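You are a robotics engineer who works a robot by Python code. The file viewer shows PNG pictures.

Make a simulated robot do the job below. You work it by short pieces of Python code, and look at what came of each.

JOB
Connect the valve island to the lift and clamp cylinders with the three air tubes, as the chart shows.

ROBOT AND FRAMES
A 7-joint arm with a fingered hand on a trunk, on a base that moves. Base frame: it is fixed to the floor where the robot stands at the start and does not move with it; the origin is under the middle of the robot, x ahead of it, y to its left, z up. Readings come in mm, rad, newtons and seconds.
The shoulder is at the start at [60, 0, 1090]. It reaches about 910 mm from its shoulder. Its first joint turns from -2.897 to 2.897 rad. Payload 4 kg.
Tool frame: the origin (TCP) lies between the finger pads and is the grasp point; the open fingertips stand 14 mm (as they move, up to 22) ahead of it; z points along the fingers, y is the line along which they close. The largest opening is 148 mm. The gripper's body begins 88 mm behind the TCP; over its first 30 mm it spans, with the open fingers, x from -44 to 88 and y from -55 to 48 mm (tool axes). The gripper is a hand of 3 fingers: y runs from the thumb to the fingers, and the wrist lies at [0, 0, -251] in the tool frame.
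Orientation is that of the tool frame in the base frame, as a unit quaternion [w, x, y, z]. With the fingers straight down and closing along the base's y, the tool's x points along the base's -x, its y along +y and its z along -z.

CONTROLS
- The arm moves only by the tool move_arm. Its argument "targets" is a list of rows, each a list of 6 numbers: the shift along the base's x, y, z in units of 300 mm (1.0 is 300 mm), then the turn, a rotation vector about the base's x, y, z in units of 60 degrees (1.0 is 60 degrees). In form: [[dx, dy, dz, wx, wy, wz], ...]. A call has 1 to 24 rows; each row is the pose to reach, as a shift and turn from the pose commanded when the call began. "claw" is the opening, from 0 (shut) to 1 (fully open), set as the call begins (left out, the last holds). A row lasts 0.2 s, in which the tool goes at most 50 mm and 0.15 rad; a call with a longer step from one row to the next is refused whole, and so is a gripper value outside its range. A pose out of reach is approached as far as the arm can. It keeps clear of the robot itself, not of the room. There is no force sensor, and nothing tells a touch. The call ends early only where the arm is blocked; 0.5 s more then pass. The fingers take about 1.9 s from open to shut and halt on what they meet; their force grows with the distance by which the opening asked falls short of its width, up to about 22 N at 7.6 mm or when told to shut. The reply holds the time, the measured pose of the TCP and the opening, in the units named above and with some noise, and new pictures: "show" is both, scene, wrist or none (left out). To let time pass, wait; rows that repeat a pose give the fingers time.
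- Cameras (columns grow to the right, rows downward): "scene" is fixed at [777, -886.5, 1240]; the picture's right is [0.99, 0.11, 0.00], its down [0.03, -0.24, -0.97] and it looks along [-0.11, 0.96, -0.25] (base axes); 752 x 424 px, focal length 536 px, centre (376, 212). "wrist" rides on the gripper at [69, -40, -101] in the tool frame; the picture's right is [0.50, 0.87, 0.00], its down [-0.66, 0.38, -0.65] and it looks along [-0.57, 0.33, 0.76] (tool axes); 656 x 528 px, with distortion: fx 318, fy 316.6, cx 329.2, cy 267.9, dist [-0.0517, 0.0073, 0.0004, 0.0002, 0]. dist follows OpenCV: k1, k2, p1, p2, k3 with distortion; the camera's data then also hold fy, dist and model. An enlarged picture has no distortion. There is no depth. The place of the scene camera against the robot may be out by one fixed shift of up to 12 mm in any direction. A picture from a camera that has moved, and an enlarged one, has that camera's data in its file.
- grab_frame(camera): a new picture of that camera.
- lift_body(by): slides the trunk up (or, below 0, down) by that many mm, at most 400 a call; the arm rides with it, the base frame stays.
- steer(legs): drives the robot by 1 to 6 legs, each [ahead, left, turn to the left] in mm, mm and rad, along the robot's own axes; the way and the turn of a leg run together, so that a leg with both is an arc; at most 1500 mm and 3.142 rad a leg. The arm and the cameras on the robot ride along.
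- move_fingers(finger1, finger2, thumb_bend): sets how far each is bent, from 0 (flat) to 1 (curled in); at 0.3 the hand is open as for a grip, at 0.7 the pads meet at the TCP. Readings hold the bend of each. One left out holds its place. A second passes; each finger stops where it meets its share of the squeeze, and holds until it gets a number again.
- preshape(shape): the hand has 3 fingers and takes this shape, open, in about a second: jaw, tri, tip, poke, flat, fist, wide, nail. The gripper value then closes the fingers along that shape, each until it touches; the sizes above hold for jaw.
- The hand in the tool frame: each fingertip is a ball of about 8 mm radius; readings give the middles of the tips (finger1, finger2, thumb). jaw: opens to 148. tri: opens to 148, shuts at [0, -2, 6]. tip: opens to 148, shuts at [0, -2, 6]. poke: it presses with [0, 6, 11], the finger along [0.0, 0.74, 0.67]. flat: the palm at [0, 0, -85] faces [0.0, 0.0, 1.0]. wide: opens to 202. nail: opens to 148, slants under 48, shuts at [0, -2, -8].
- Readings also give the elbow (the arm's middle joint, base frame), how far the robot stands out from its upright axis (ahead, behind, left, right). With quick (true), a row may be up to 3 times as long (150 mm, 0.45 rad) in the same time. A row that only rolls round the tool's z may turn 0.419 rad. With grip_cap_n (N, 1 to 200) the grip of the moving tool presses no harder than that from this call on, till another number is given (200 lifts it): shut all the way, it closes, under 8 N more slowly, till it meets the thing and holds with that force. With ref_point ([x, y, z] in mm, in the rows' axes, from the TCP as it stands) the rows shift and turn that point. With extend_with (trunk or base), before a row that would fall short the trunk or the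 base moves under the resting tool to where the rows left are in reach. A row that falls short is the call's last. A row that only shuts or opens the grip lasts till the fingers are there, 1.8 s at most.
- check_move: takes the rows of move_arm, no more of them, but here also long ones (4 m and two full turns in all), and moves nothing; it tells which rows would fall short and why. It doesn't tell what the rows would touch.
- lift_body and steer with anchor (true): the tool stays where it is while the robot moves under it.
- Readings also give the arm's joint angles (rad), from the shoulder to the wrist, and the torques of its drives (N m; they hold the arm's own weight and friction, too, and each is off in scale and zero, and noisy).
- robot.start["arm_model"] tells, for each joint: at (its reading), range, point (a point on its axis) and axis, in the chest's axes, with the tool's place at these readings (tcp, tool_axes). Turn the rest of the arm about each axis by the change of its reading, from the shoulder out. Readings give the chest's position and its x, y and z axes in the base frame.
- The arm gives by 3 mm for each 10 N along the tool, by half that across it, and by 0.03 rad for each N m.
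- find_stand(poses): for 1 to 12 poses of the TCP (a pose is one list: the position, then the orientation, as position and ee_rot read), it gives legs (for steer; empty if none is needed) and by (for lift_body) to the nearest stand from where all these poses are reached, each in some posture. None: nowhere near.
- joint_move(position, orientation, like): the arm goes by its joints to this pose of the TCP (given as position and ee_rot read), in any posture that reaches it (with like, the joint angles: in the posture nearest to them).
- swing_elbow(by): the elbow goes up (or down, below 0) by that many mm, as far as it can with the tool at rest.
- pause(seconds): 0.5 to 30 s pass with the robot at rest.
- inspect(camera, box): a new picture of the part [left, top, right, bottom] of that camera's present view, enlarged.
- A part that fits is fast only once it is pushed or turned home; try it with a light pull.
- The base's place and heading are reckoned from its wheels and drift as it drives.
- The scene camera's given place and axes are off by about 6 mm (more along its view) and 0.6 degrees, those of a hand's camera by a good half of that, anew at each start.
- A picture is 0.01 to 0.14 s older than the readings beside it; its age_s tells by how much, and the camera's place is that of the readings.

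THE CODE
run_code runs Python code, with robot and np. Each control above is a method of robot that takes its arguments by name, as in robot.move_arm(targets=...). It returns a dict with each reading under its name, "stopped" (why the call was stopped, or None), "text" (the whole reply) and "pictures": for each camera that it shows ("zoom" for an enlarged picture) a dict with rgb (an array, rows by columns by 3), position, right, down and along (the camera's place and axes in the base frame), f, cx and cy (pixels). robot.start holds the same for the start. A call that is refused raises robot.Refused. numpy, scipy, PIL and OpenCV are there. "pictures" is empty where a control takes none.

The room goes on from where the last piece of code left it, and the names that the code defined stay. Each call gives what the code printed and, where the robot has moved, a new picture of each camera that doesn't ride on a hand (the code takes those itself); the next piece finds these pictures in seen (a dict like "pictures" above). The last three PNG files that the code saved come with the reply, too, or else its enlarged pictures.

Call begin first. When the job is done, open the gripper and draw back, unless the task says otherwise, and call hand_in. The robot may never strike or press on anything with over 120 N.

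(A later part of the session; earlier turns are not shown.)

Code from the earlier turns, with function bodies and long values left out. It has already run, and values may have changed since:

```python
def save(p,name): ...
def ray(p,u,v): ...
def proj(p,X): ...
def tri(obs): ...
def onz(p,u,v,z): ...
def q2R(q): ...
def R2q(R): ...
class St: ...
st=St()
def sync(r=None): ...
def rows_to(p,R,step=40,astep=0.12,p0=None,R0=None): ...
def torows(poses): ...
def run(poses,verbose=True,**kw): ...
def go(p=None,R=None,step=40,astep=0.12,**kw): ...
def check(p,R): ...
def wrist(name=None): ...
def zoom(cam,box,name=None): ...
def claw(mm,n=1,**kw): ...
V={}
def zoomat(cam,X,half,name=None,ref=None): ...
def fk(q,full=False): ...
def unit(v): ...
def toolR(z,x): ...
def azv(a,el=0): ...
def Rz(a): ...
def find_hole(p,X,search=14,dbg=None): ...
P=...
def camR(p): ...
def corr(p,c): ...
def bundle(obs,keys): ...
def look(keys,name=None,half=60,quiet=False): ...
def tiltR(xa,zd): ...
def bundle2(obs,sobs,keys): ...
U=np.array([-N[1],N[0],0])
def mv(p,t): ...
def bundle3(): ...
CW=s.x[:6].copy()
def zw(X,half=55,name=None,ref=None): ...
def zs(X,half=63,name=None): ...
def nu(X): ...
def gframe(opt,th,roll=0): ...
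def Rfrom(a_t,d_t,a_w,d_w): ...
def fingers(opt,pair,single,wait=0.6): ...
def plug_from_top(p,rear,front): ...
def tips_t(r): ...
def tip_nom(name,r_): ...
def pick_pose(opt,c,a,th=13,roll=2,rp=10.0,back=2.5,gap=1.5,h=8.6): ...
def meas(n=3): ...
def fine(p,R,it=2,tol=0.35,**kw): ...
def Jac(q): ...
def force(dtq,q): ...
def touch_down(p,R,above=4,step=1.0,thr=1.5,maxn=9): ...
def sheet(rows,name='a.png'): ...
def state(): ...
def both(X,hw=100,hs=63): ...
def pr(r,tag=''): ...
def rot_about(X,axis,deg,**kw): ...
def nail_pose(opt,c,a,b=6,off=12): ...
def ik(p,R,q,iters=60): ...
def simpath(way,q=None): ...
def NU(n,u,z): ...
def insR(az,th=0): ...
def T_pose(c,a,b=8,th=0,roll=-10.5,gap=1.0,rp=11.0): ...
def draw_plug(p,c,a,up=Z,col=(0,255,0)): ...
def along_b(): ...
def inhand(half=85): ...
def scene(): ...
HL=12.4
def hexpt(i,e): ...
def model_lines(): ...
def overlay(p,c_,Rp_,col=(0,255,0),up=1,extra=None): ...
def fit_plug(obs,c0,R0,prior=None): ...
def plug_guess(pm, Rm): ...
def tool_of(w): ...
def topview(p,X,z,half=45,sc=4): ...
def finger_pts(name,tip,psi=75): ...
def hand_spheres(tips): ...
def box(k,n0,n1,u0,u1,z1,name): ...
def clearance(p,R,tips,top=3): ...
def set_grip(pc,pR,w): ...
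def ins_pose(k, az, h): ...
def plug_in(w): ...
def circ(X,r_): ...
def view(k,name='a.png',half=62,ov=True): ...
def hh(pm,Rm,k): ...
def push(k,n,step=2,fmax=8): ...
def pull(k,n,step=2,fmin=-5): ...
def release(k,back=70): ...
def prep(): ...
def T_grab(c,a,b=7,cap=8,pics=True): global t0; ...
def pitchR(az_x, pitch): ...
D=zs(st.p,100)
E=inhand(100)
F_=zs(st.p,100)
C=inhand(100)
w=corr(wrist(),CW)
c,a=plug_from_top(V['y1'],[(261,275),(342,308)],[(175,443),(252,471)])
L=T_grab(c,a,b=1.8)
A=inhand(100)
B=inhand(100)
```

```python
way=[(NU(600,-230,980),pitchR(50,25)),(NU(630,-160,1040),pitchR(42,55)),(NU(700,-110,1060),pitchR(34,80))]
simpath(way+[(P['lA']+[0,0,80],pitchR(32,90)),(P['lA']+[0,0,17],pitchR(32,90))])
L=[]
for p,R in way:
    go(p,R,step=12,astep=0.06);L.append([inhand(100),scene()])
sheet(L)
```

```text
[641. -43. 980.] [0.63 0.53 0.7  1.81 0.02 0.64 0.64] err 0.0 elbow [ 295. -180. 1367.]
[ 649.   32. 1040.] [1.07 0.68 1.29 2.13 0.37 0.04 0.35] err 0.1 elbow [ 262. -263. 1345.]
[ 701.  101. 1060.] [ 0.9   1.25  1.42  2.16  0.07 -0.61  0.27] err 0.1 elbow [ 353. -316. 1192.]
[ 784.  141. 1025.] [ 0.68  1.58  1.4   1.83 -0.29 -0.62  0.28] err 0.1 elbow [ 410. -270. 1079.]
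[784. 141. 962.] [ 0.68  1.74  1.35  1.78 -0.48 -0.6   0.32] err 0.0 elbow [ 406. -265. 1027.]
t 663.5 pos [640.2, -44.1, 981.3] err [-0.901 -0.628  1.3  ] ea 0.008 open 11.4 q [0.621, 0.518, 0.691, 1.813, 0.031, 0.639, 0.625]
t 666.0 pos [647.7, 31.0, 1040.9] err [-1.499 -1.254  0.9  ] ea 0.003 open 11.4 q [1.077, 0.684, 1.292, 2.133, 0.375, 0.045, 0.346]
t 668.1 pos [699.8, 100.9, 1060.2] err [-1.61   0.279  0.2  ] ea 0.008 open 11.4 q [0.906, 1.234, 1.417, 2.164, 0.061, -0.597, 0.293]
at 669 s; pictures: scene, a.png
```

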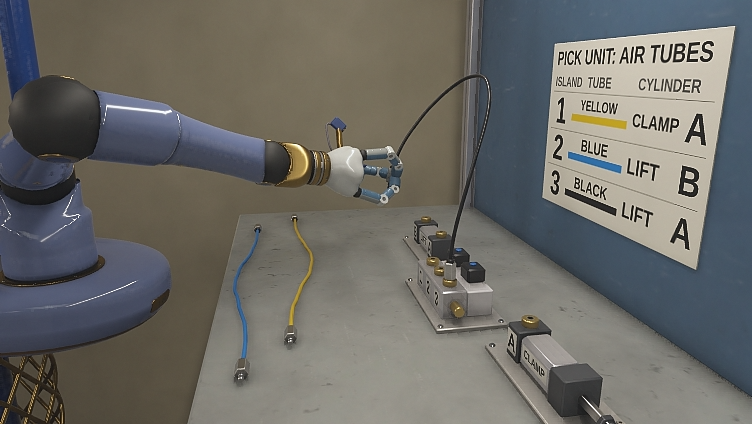

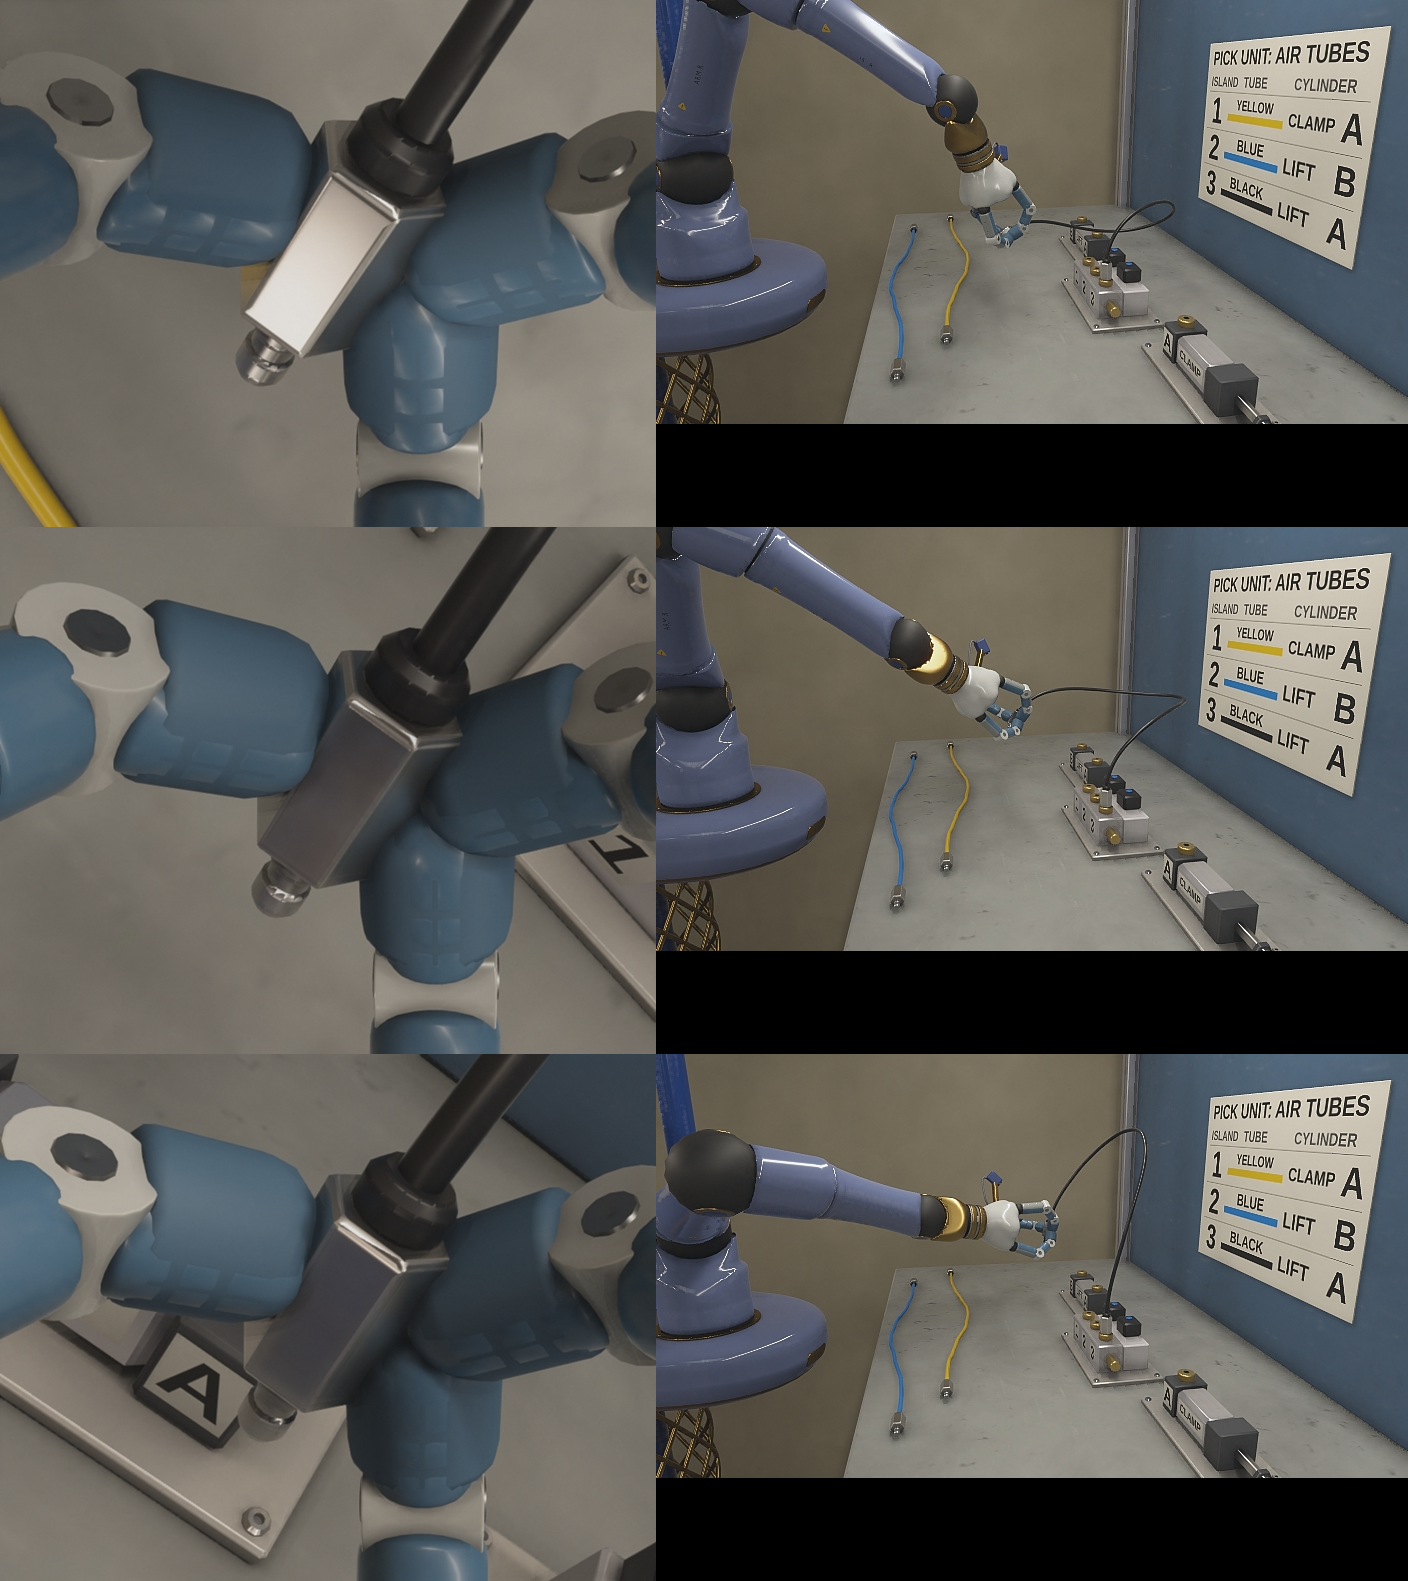

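```python
r=robot.swing_elbow(by=170);print(r['text']);st.r=r
go(P['lA']+NU(-10,0,85),pitchR(32,90),step=12,astep=0.06);print(st.r['elbow']);pm,Rm=meas(2)
Iw=inhand(70);Is=zs(st.p+st.R@np.array([-8,-9,-8]))
save(Iw,'b.png');save(Is,'c.png')
```

```text
time_s: 671.0
position: [699.9, 100.5, 1060.2]
ee_rot: [-0.19, 0.732, 0.226, 0.614]
opening: 11.4
shape: nail
bend: [0.75, 0.75, 0.55]
fingertips: [[5.2, 5.7, -9.0], [-6.1, 4.5, -9.2], [0.2, -21.3, -8.2]]
joint angles: [0.272, 0.527, 0.463, 2.162, -0.55, -0.855, 1.625]
joint torques: [-0.04, -13.17, 2.04, -4.56, 0.04, -1.14, 0.02]
elbow: [320.9, -123.7, 1364.9]
trunk travel left (down, up): [-525.0, 65.0]
robot x, y, heading: [64.4, -85.0, -0.002]
stands out: [651.0, 342.0, 328.0, 319.0]
chest position: [65.3, -84.6, 1088.8]
chest axes: [[1.0, -0.001, -0.0002], [0.001, 1.0, 0.0001], [0.0002, -0.0001, 1.0]]
t 673.7 pos [774.3, 137.3, 1031.0] err [-0.039 -0.3    1.412] ea 0.007 open 11.4 q [0.147, 0.841, 0.443, 1.878, -0.447, -1.007, 1.463]
[394.7, -110.7, 1290.7]
at 675 s; pictures: scene, b.png, c.png
```

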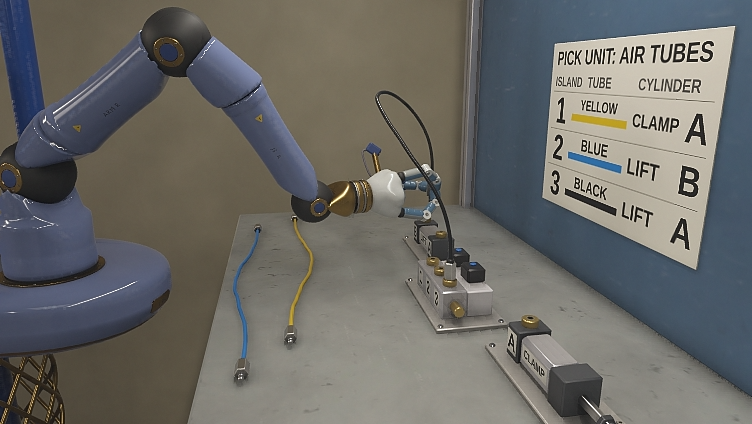

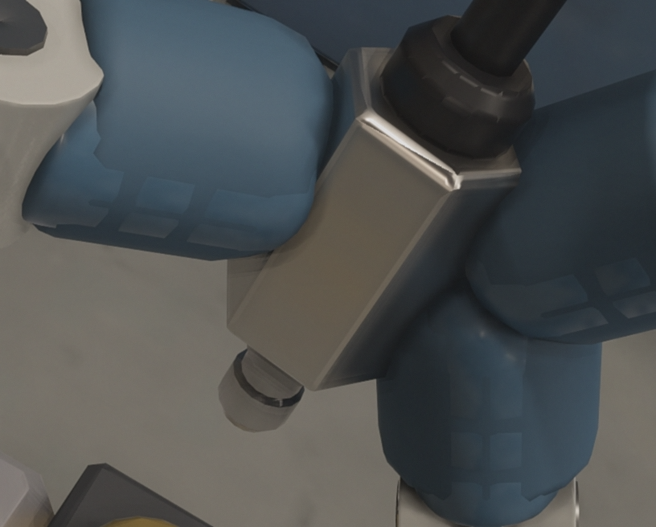

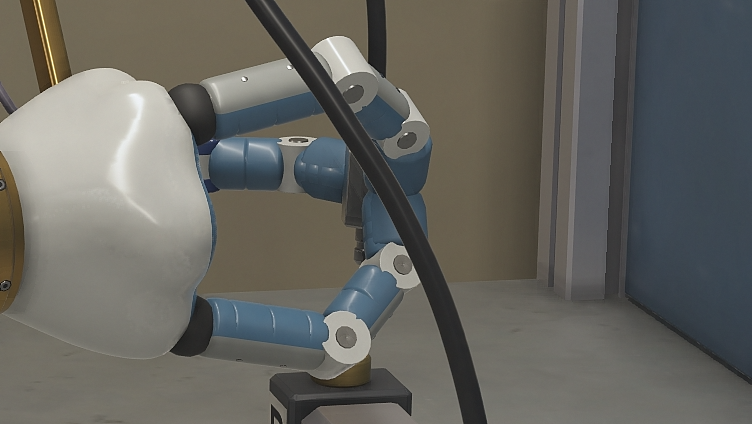

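```python
def fit_inhand(Iw,pts,Is=None,spts=(),show=True):
    tp,tR=tool_of(Iw);c0,R0=plug_guess(tp,tR)
    ob=[(Iw,hexpt(*k) if isinstance(k,tuple) else np.array([0,0,k]),uv) for k,uv in pts.items()]+[(Is,hexpt(*k) if isinstance(k,tuple) else np.array([0,0,k]),uv) for k,uv in spts]
    pc,pR=fit_plug(ob,c0,R0);set_grip(pc,pR,Iw)
    if show:
        row=[overlay(Iw,pc,pR)]
        if Is is not None:
            u,v=(proj(Is,pc+pR[:,2]*8)[0]*3).astype(int);row.append(overlay(Is,pc,pR,up=3)[max(0,v-264):v+263,max(0,u-264):u+264])
        sheet([row])
    return pc,pR
fit_inhand(Iw,{(2,-1):(358,117),(1,-1):(456,190),(2,1):(227,326),(1,1):(313,391),(3,-1):(351,50),(0,-1):(523,173)},Is)
K='lA'
for az in range(-70,51,10): print(az,clearance(*ins_pose(K,az,-13.9),st.tips,4))
```

```text
res [ 0.08  0.08 -0.1  -0.34 -0.04  0.11  0.   -0.28 -0.29  0.02  0.42  0.41]
grip centre [-1.724 -8.375 -6.445] axis [-0.998 -0.009 -0.063]
-70 [(-8.0, 'portlB', 'palm'), (-7.0, 'caplA', 'finger2.1'), (-5.0, 'barrelL', 'palm'), (-4.3, 'caplB', 'palm')]
-60 [(-7.6, 'caplA', 'finger2.1'), (-2.2, 'portlA', 'finger2.0'), (1.3, 'caplB', 'palm'), (2.7, 'portlB', 'palm')]
-50 [(-8.6, 'caplA', 'finger2.1'), (-2.2, 'portlA', 'finger2.0'), (9.0, 'caplB', 'palm'), (12.2, 'barrelL', 'palm')]
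-40 [(-8.6, 'caplA', 'finger2.1'), (-2.2, 'portlA', 'finger2.0'), (13.6, 'barrelL', 'thumb_b.2'), (18.3, 'table', 'wrist')]
-30 [(-7.4, 'caplA', 'finger2.1'), (-2.2, 'portlA', 'finger2.0'), (14.1, 'barrelL', 'thumb_b.2'), (18.3, 'table', 'wrist')]
-20 [(-4.7, 'caplA', 'finger2.1'), (-2.2, 'portlA', 'finger2.0'), (14.9, 'barrelL', 'thumb_b.2'), (18.3, 'table', 'wrist')]
-10 [(-2.8, 'caplA', 'finger2.0'), (-2.2, 'portlA', 'finger2.0'), (15.8, 'barrelL', 'thumb_b.2'), (18.3, 'table', 'wrist')]
0 [(-2.2, 'portlA', 'finger2.0'), (-1.6, 'caplA', 'finger2.0'), (17.1, 'barrelL', 'thumb_b.1'), (18.3, 'table', 'wrist')]
10 [(-2.2, 'portlA', 'finger2.0'), (-0.9, 'caplA', 'finger2.0'), (17.6, 'barrelL', 'thumb_b.1'), (18.3, 'table', 'wrist')]
20 [(-2.2, 'portlA', 'finger2.0'), (-0.8, 'caplA', 'finger2.0'), (17.9, 'barrelL', 'thumb_b.1'), (18.3, 'table', 'wrist')]
30 [(-2.2, 'portlA', 'finger2.0'), (-1.4, 'caplA', 'finger2.0'), (18.2, 'barrelL', 'thumb_b.1'), (18.3, 'table', 'wrist')]
40 [(-2.4, 'caplA', 'finger2.0'), (-2.2, 'portlA', 'finger2.0'), (4.6, 'manif', 'wrist'), (18.3, 'table', 'wrist')]
50 [(-12.6, 'manif', 'wrist'), (-3.9, 'caplA', 'finger2.0'), (-2.2, 'portlA', 'finger2.0'), (-0.9, 'port1', 'wrist')]
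at 675 s; pictures: a.png
```

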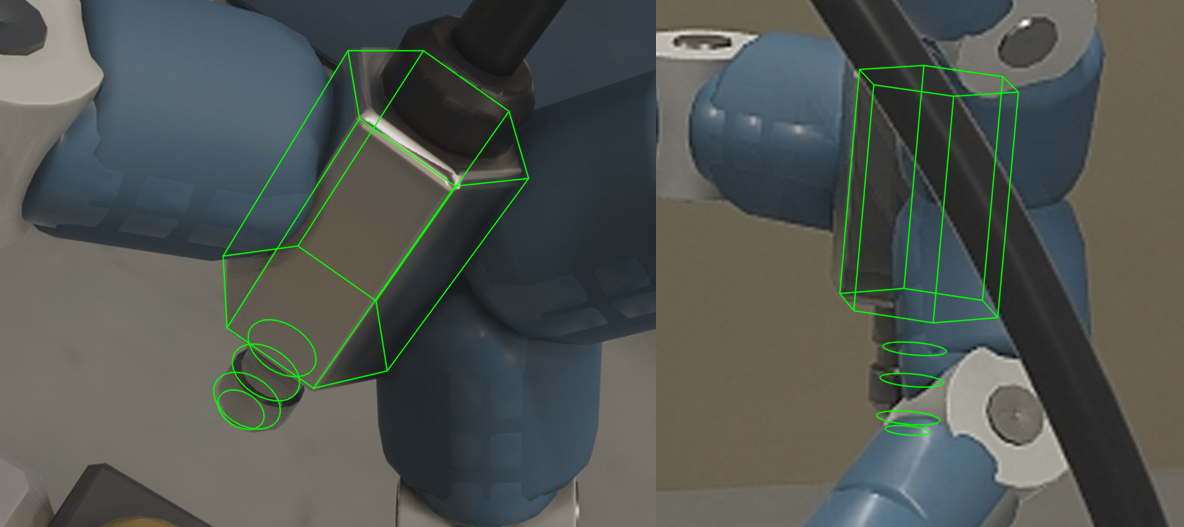

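```python
pc,pR=plug_in(Iw);u,v=(proj(Is,pc+pR[:,2]*8)[0]*3).astype(int)
def uncrop(x,y): return ((x-656+u-264+.5)/3-.5,(y+v-264+.5)/3-.5)
def nearest_vertex(p,uv):
    ks=[(i,e) for i in range(6) for e in(-1,1)];d=[np.linalg.norm(proj(p,pc+pR@hexpt(*k))[0]-uv) for k in ks];return ks[int(np.argmin(d))]
k1_=nearest_vertex(Is,uncrop(860,70));k2_=nearest_vertex(Is,uncrop(840,293));print(k1_,k2_)
fit_inhand(Iw,{(2,-1):(358,117),(1,-1):(456,190),(2,1):(227,326),(1,1):(313,391),(3,-1):(351,50),(3,1):(228,258),HL+8.3:(268,377)},Is,[(k1_,uncrop(850,66)),(k2_,uncrop(833,288))])
import shutil;shutil.copy('a.png','b.png')
AZ=15
go(*ins_pose(K,AZ,40),step=15,astep=0.06)
fine(*ins_pose(K,AZ,10),step=10,it=1);print(st.r['elbow'])
view(K);
```

```text
(2, -1) (2, 1)
res [ 0.06  0.11 -0.16 -0.12 -0.02  0.24 -0.07  0.07  0.06  0.09 -0.09 -0.07  0.1  -0.13  0.1  -0.22  0.01  0.03]
grip centre [-1.063 -8.316 -7.552] axis [-0.998 -0.004 -0.057]
t 675.9 pos [793.3, 137.0, 1015.1] err [-1.348 -0.472  2.685] ea 0.007 open 11.4 q [0.136, 0.953, 0.433, 1.772, -0.492, -1.065, 1.457]
fine [795.7 135.4 981.5] err [ 1.052 -2.072 -0.915] rot err [-0.291 -0.201 -0.234] q [0.129, 1.033, 0.419, 1.738, -0.513, -1.103, 1.44]
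[433.5, -110.2, 1231.7]
tip-port (n,u,z) [-0.237 -3.441  9.405] tilt(n,u) deg [ 0.131 -0.283]
  hole by wrist [-0.46  -1.207  0.   ] dia 9.8
at 680 s; pictures: scene, b.png, a.png
```

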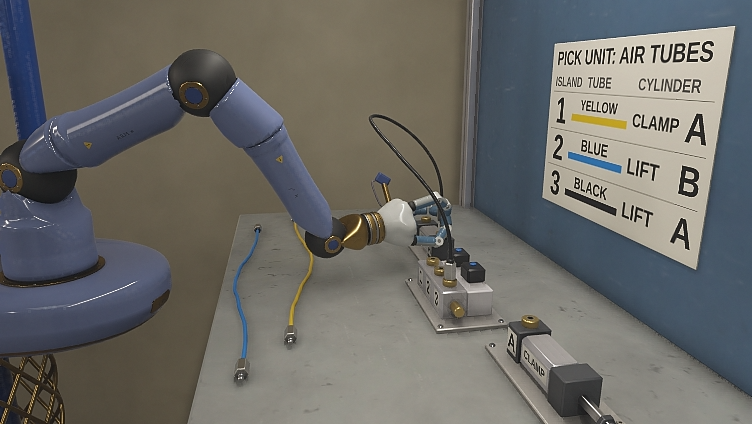

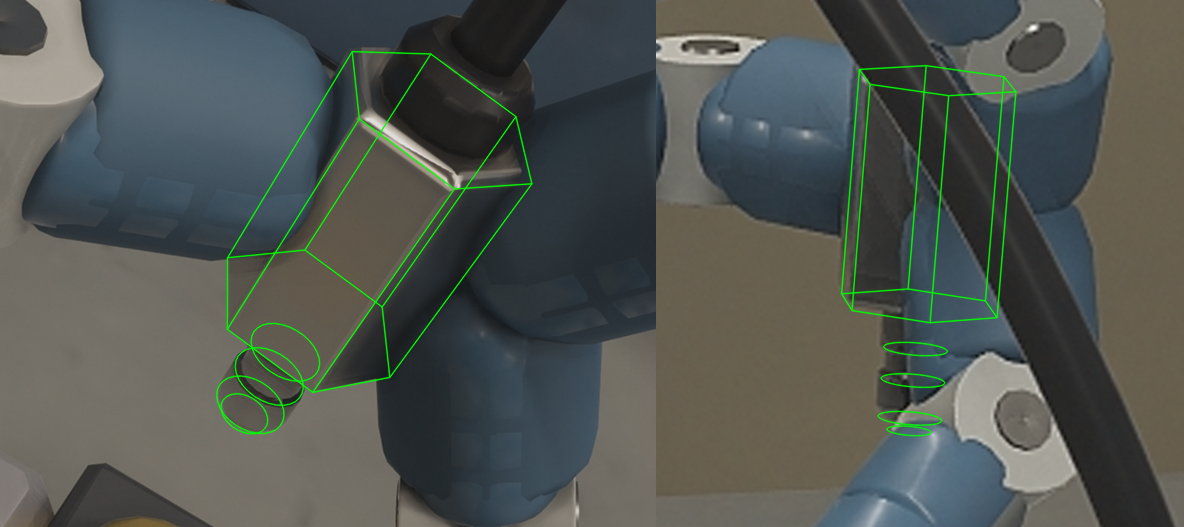

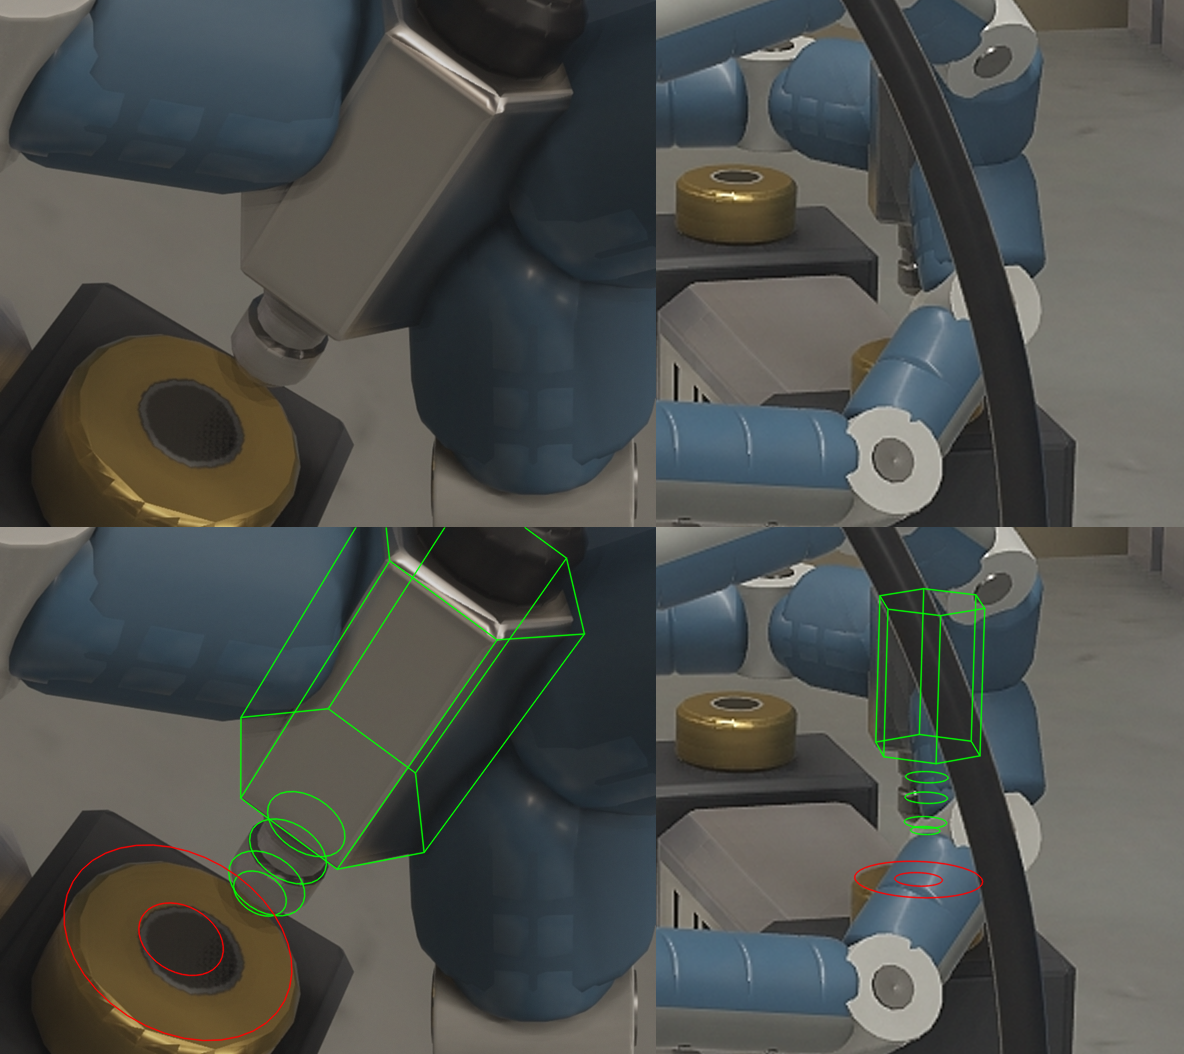

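```python
go(st.p+NU(1.1,2.0,-7),step=4,verbose=False);pm,Rm=meas(3);t0=st.tq.copy();print(hh(pm,Rm,K));view(K);
```

```text
[2.055 0.449 2.943]
tip-port (n,u,z) [ 1.364 -0.348  1.918] tilt(n,u) deg [ 0.029 -0.236]
  hole by wrist [-0.841 -0.454  0.   ] dia 10.0
at 682 s; pictures: scene, a.png
```

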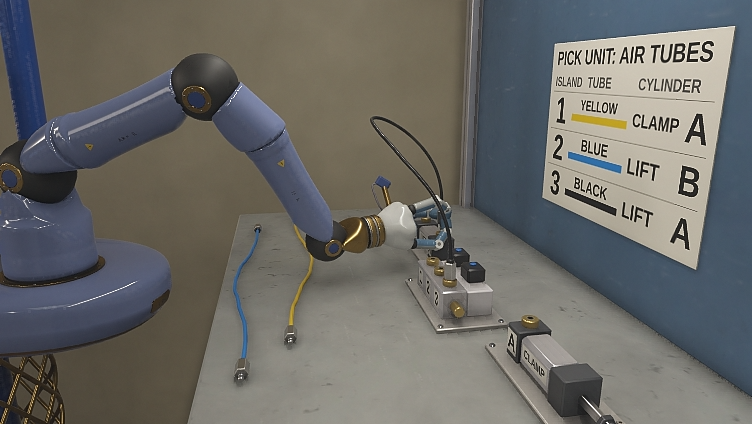

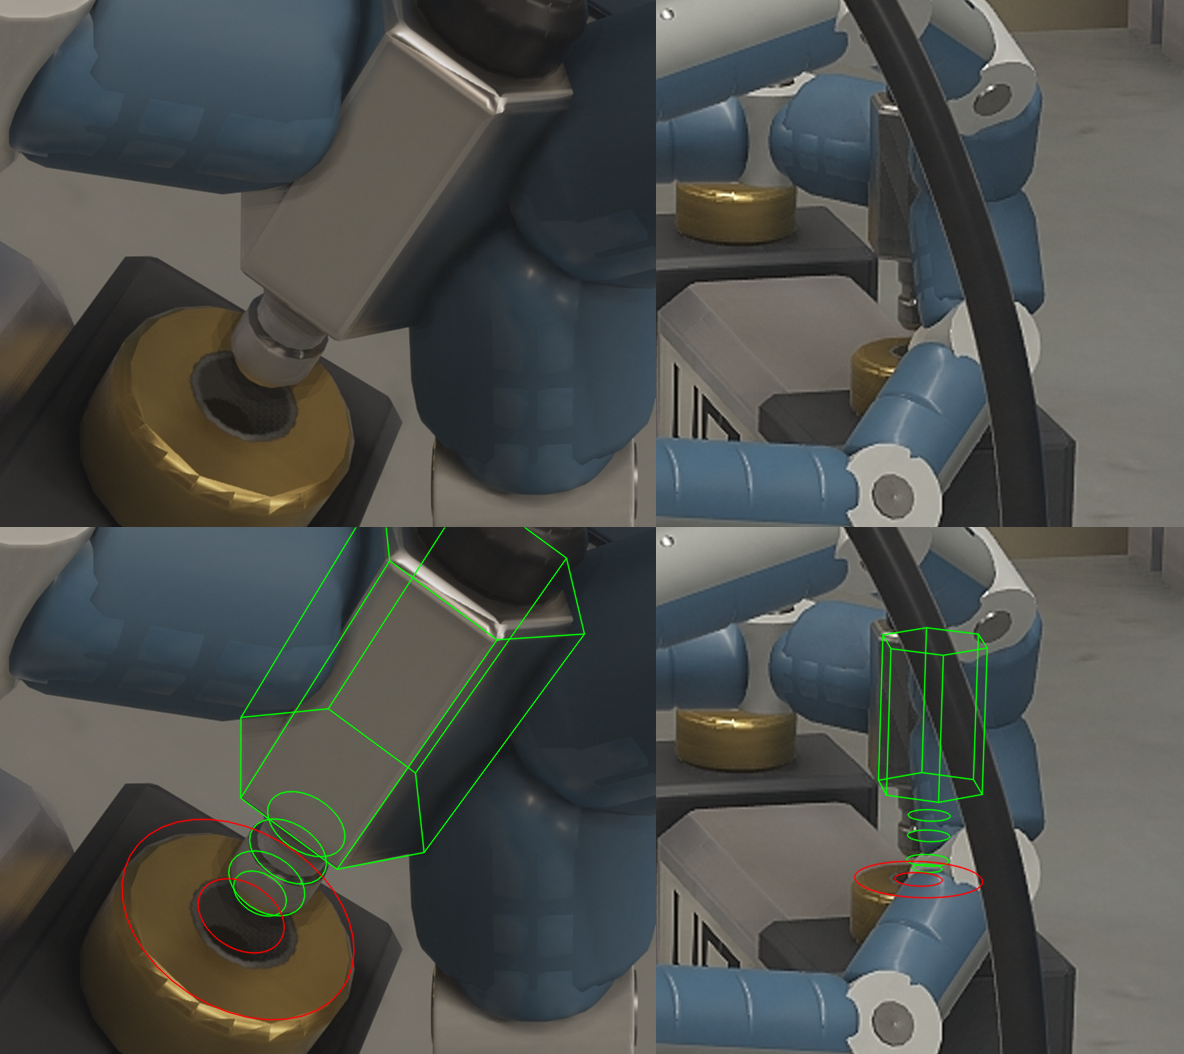

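```python
push(K,7,2,6);view(K,ov=False);
```

```text
cmd h -0.4 meas [ 1.8 -0.5  0.9] F [-0.  -0.  -0.1] [[5.2, 5.7, -9.0], [-6.1, 4.5, -9.2], [0.2, -21.3, -8.2]]
cmd h -2.4 meas [ 1.8 -0.1 -1.2] F [ 0.2 -0.  -0.1] [[5.2, 5.7, -9.0], [-6.1, 4.5, -9.2], [0.2, -21.3, -8.2]]
cmd h -4.4 meas [ 2.7 -0.1 -2.4] F [-0.2  0.8 -0.1] [[5.2, 5.7, -9.0], [-6.1, 4.5, -9.2], [0.2, -21.3, -8.2]]
cmd h -6.4 meas [ 1.  -1.3 -4.8] F [-0.1  0.5  2.7] [[5.2, 5.7, -9.0], [-6.1, 4.5, -9.2], [0.2, -21.3, -8.2]]
cmd h -8.4 meas [ 2.4  0.1 -5.8] F [0.5 0.1 4. ] [[5.2, 5.7, -9.0], [-6.1, 4.5, -9.2], [0.2, -21.3, -8.2]]
cmd h -10.4 meas [ 2.   0.8 -7.6] F [0.5 0.1 3.3] [[5.2, 5.7, -9.0], [-6.1, 4.5, -9.2], [0.2, -21.3, -8.2]]
cmd h -12.4 meas [ 1.5  0.3 -9.4] F [0.1 0.1 5.3] [[5.2, 5.7, -9.0], [-5.2, 5.4, -9.5], [0.2, -21.3, -8.2]]
tip-port (n,u,z) [ 0.821 -0.082 -9.437] tilt(n,u) deg [ 0.166 -0.261]
at 694 s; pictures: scene, a.png
```

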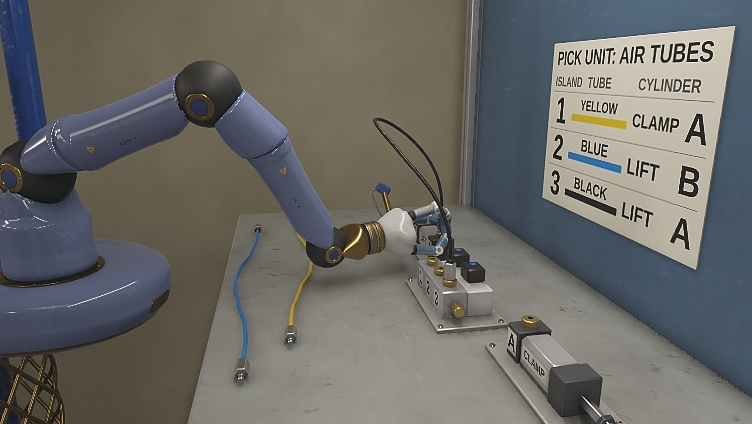

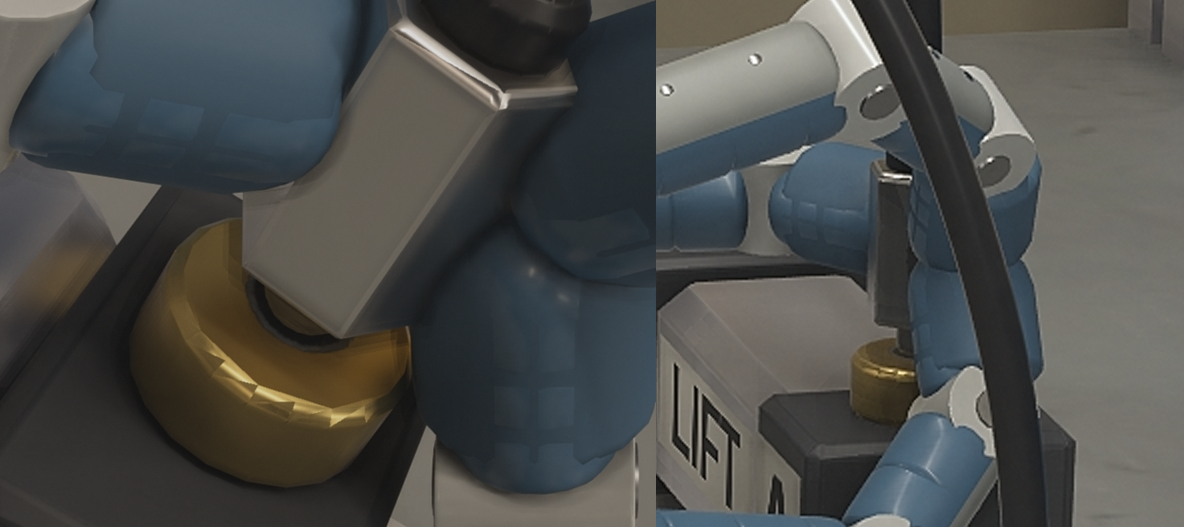

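```python
go(st.p+[0,0,2.5],verbose=False);state()
pr(robot.move_fingers(thumb_bend=0.53));pr(robot.pause(seconds=0.5))
go(st.p+st.R@np.array([0,1.0,0])+[0,0,6.5],step=3,verbose=False);state();view(K,'b.png',ov=False)
pr(claw(8,grip_cap_n=5));go(st.p+st.R@np.array([0,-1.0,0]),verbose=False);pr(claw(0,grip_cap_n=200));state();view(K,'c.png',ov=False);
```

```text
[796.  138.3 963.2] F [-0.366 -0.254  2.226] [0.75, 0.75, 0.55] [[5.2, 5.7, -9.0], [-6.3, 4.9, -9.1], [0.0, -22.5, -8.7]] [87.9, 76.4, 82.5]
 696.6 fingers 16.0 [0.77, 0.77, 0.53] [[6.1, 0.0, -11.6], [-4.9, -0.1, -10.1], [-0.2, -30.3, -2.4]]
 697.4 fingers 14.3 [0.76, 0.76, 0.53] [[5.7, 0.8, -10.8], [-5.6, 1.2, -11.3], [-0.2, -27.0, -5.4]]
[797.75 135.   965.95] F [ 4.732 -2.678 -4.709] [0.77, 0.76, 0.53] [[4.7, 0.0, -10.9], [-5.8, -0.6, -11.5], [0.8, -26.3, -5.3]] [90.1, 79.5, 86.2]
tip-port (n,u,z) [ 0.884 -2.792 -5.969] tilt(n,u) deg [-0.033 -0.434]
 700.6 nail 25.3 [0.76, 0.75, 0.5] [[6.0, 2.3, -9.7], [-6.4, 2.6, -9.0], [0.6, -30.6, -8.0]]
 702.8 nail 23.0 [0.76, 0.75, 0.52] [[5.1, 2.1, -8.4], [-5.0, 2.3, -8.4], [-0.1, -24.9, -8.3]]
[797.1 137.8 969.8] F [ 0.964 -1.447 -0.439] [0.76, 0.75, 0.52] [[4.8, 2.0, -8.6], [-5.0, 2.3, -8.4], [0.6, -24.1, -8.9]] [94.2, 84.3, 89.7]
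tip-port (n,u,z) [ 0.231 -0.076 -4.061] tilt(n,u) deg [ 0.037 -0.301]
at 704 s; pictures: scene, b.png, c.png
```

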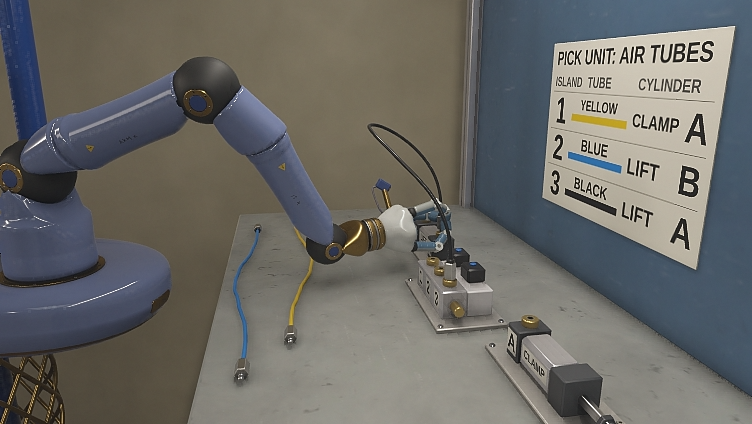

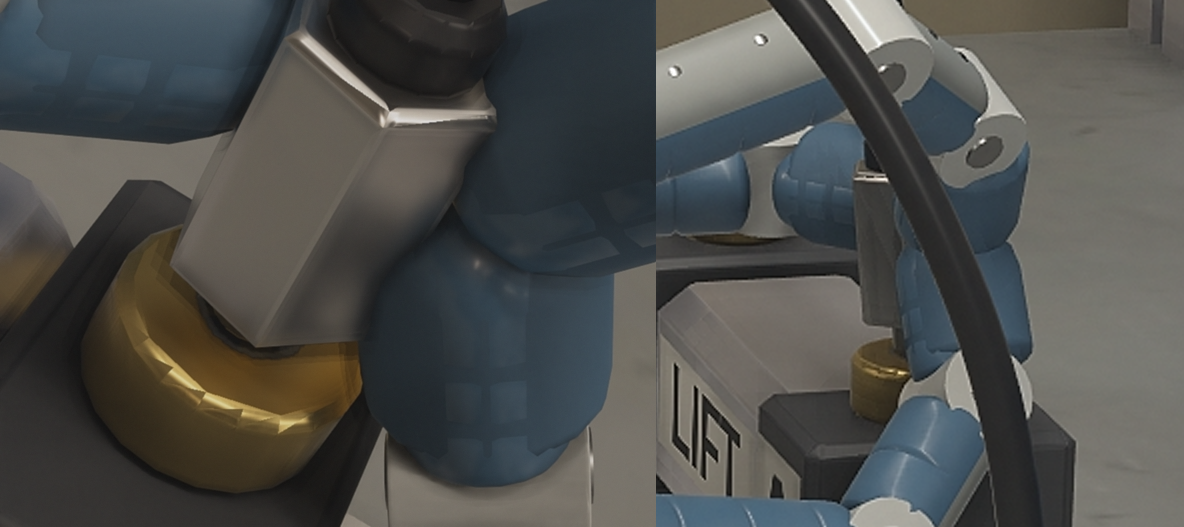

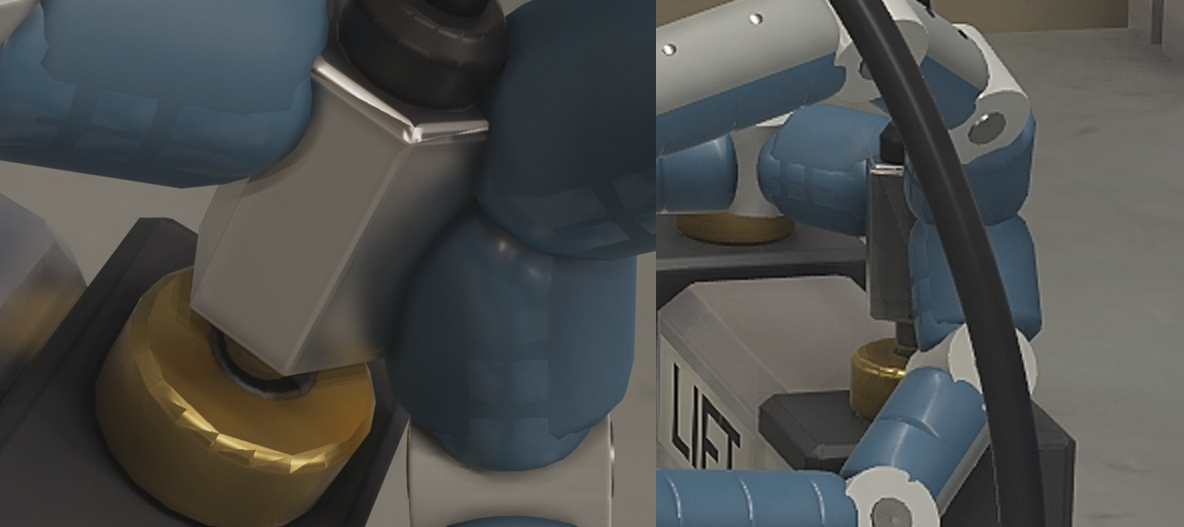

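```python
push(K,9,2,17);view(K,ov=False);
```

```text
cmd h -5.4 meas [ 2.1 -0.4 -3.1] F [ 1.1 -2.   4. ] [[5.1, 1.9, -8.9], [-5.0, 2.3, -8.4], [0.3, -23.4, -9.6]]
cmd h -7.4 meas [ 1.4 -0.7 -3. ] F [ 0.4 -1.7  6.1] [[5.7, 1.5, -8.0], [-5.0, 2.3, -8.4], [0.3, -23.4, -9.6]]
cmd h -9.4 meas [ 1.7 -0.6 -3.5] F [-0.6 -1.7  9.8] [[5.7, 1.5, -8.0], [-5.0, 2.3, -8.4], [0.3, -23.4, -9.6]]
cmd h -11.4 meas [ 2.9  0.1 -4.1] F [-1.  -1.8 11.8] [[6.4, 0.5, -8.6], [-4.0, 1.6, -7.7], [0.3, -23.4, -9.6]]
cmd h -13.4 meas [ 2.5 -1.1 -6.7] F [-1.3 -2.2 13.2] [[6.4, 0.5, -8.6], [-4.0, 1.6, -7.7], [0.3, -23.4, -9.6]]
cmd h -15.4 meas [ 2.  -0.1 -6.8] F [-0.2 -3.4 13.9] [[6.1, 1.3, -7.6], [-4.0, 1.6, -7.7], [0.3, -23.4, -9.6]]
cmd h -17.4 meas [  2.4  -1.7 -11.5] F [ 0.5 -3.1  8.9] [[6.2, 0.8, -8.0], [-4.0, 1.6, -7.7], [0.3, -23.4, -9.6]]
cmd h -19.4 meas [  2.3  -1.6 -11.8] F [ 1.2 -3.6 12. ] [[6.2, 1.6, -7.8], [-4.0, 1.6, -7.7], [0.3, -23.4, -9.6]]
cmd h -21.4 meas [  2.   -1.5 -13.7] F [ 0.5 -4.  13.8] [[6.2, 2.4, -7.5], [-4.0, 1.6, -7.7], [-0.4, -23.9, -9.5]]
tip-port (n,u,z) [  1.992  -1.573 -14.261] tilt(n,u) deg [ 0.444 -0.04 ]
at 718 s; pictures: scene, a.png
```

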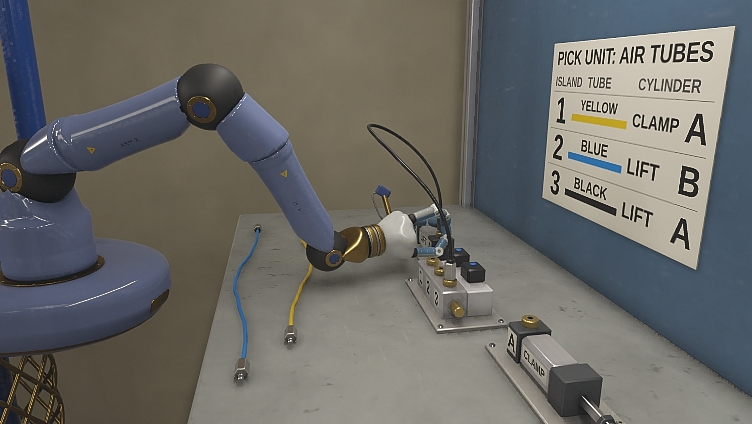

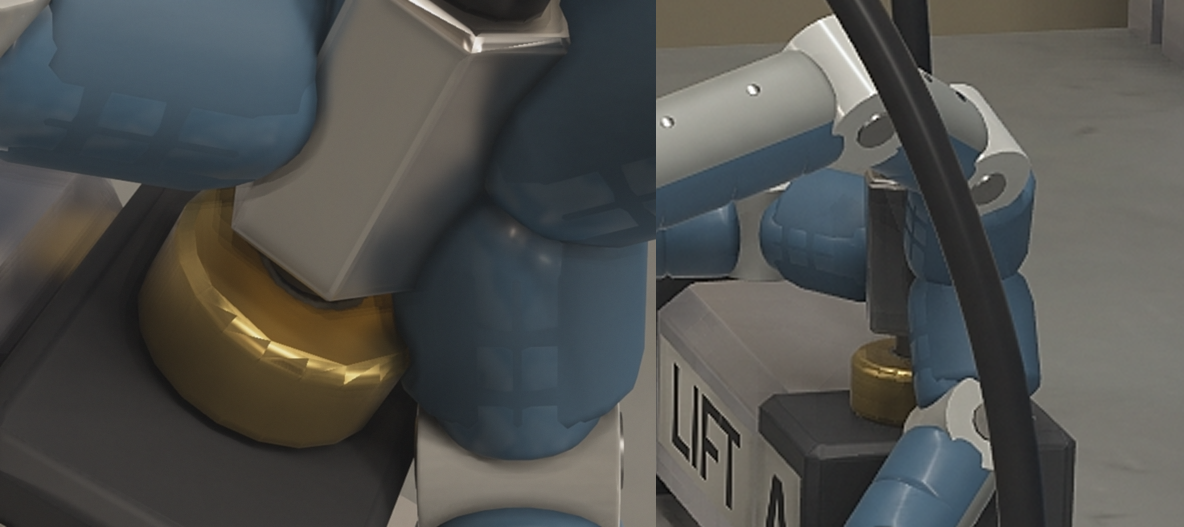

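```python
go(st.p+[0,0,7]-U*1.0,step=3,verbose=False);state()
pr(claw(8,grip_cap_n=1));state()
go(st.p+[0,0,6],step=3,verbose=False);state()
pr(claw(28,grip_cap_n=3));state()
view(K,'b.png',ov=False);
```

```text
[797.3  136.05 959.4 ] F [ 0.875 -1.737  1.944] [0.75, 0.76, 0.53] [[6.2, 1.1, -8.2], [-4.0, 1.6, -7.7], [-0.4, -23.9, -9.5]] [85.2, 75.0, 78.3]
 720.2 nail 22.9 [0.75, 0.75, 0.52] [[6.1, 2.6, -8.1], [-5.3, 2.0, -8.6], [0.3, -25.9, -7.5]]
[797.35 137.   959.15] F [-0.106 -2.91   1.559] [0.75, 0.75, 0.52] [[6.1, 1.6, -7.2], [-5.9, 2.9, -6.9], [-0.1, -26.6, -7.9]] [84.8, 72.9, 78.4]
[797.2 137.4 965. ] F [ 0.896 -1.325 -0.563] [0.75, 0.74, 0.51] [[5.8, 3.0, -6.6], [-5.9, 2.9, -6.9], [0.7, -27.0, -8.5]] [90.4, 78.7, 85.0]
 724.3 nail 25.3 [0.73, 0.73, 0.51] [[8.7, 4.4, -6.9], [-9.0, 5.1, -5.8], [0.7, -27.0, -8.5]]
[796.8  137.95 965.2 ] F [0.871 1.284 0.035] [0.73, 0.73, 0.53] [[8.4, 4.4, -7.3], [-9.4, 5.1, -6.5], [-0.0, -24.2, -9.0]] [93.3, 75.5, 84.5]
tip-port (n,u,z) [-0.303 -1.188 -8.148] tilt(n,u) deg [ 0.046 -0.264]
at 728 s; pictures: scene, b.png
```

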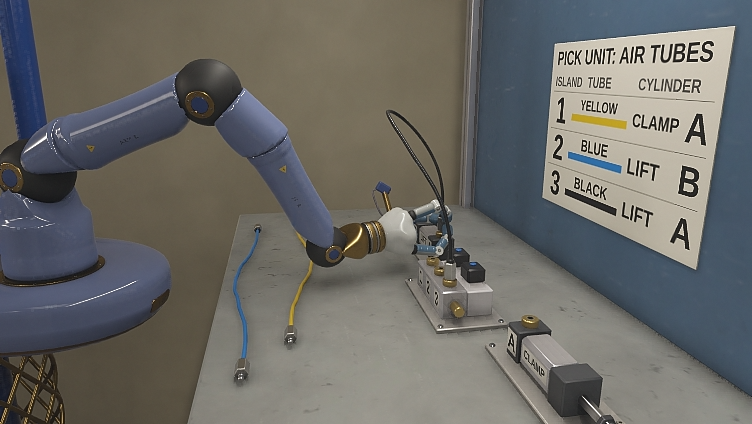

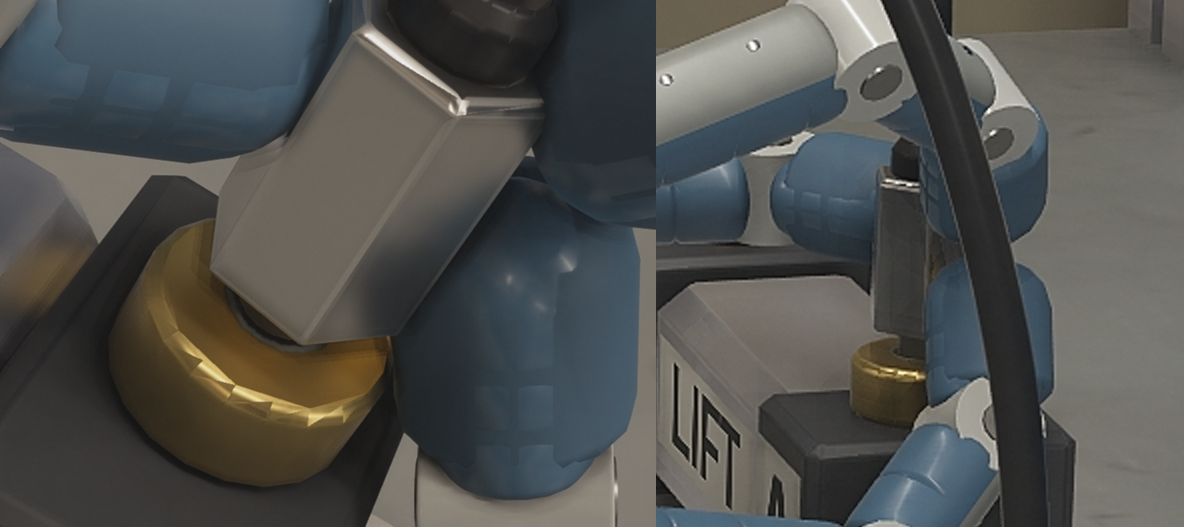

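```python
def shoulder_grip(k,az,depth,b=11,roll=12,lat=-9.0):
    ro=np.radians(roll);st.ga=np.array([-np.cos(ro),-np.sin(ro),0]);st.gc=np.array([-b,lat,-7.8])
    st.gR=np.stack([np.cross([0,0,-1.],st.ga),[0,0,-1.],st.ga],1)
    return ins_pose(k,az,-depth)
pr(robot.move_fingers(thumb_bend=0.5))
p1,R1=shoulder_grip(K,AZ,9.5);print(p1-st.p,clearance(*ins_pose(K,AZ,-16),st.tips,4))
go(p1+R1@np.array([0,1.5,0]),R1,step=3,astep=0.05,verbose=False);pm,Rm=meas(3);t0=st.tq.copy();print(hh(pm,Rm,K))
pr(claw(8,grip_cap_n=4));state();pr(claw(0,grip_cap_n=200));state();view(K);
```

```text
730.8 fingers 22.0 [0.73, 0.73, 0.51] [[8.6, 4.8, -7.9], [-8.1, 3.9, -6.6], [-0.7, -31.9, -5.1]]
[-2.596  1.636  9.991] [(4.5, 'portlA', 'finger2.0'), (7.4, 'caplA', 'finger2.1'), (17.7, 'barrelL', 'thumb_b.1'), (38.4, 'table', 'finger2.2')]
[ 0.406 -1.834 -8.246]
 735.6 nail 13.1 [0.74, 0.74, 0.56] [[7.1, 5.8, -9.6], [-7.5, 5.6, -7.6], [0.4, -22.5, -8.1]]
[794.65 138.45 975.3 ] F [-0.921  0.883  0.331] [0.74, 0.74, 0.56] [[6.4, 5.4, -9.0], [-7.0, 5.6, -7.7], [-0.2, -21.2, -7.7]] [102.7, 89.6, 90.6]
 738.0 nail 9.4 [0.75, 0.74, 0.57] [[5.1, 4.0, -8.8], [-7.2, 5.5, -8.0], [0.1, -19.4, -7.8]]
[794.8 139.1 975.2] F [-0.666  2.748  0.145] [0.75, 0.74, 0.57] [[5.1, 4.0, -8.8], [-7.2, 5.5, -8.0], [0.1, -19.4, -7.8]] [101.0, 89.3, 91.3]
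tip-port (n,u,z) [ -0.99   -1.389 -10.75 ] tilt(n,u) deg [0.031 0.057]
at 740 s; pictures: scene, a.png
```

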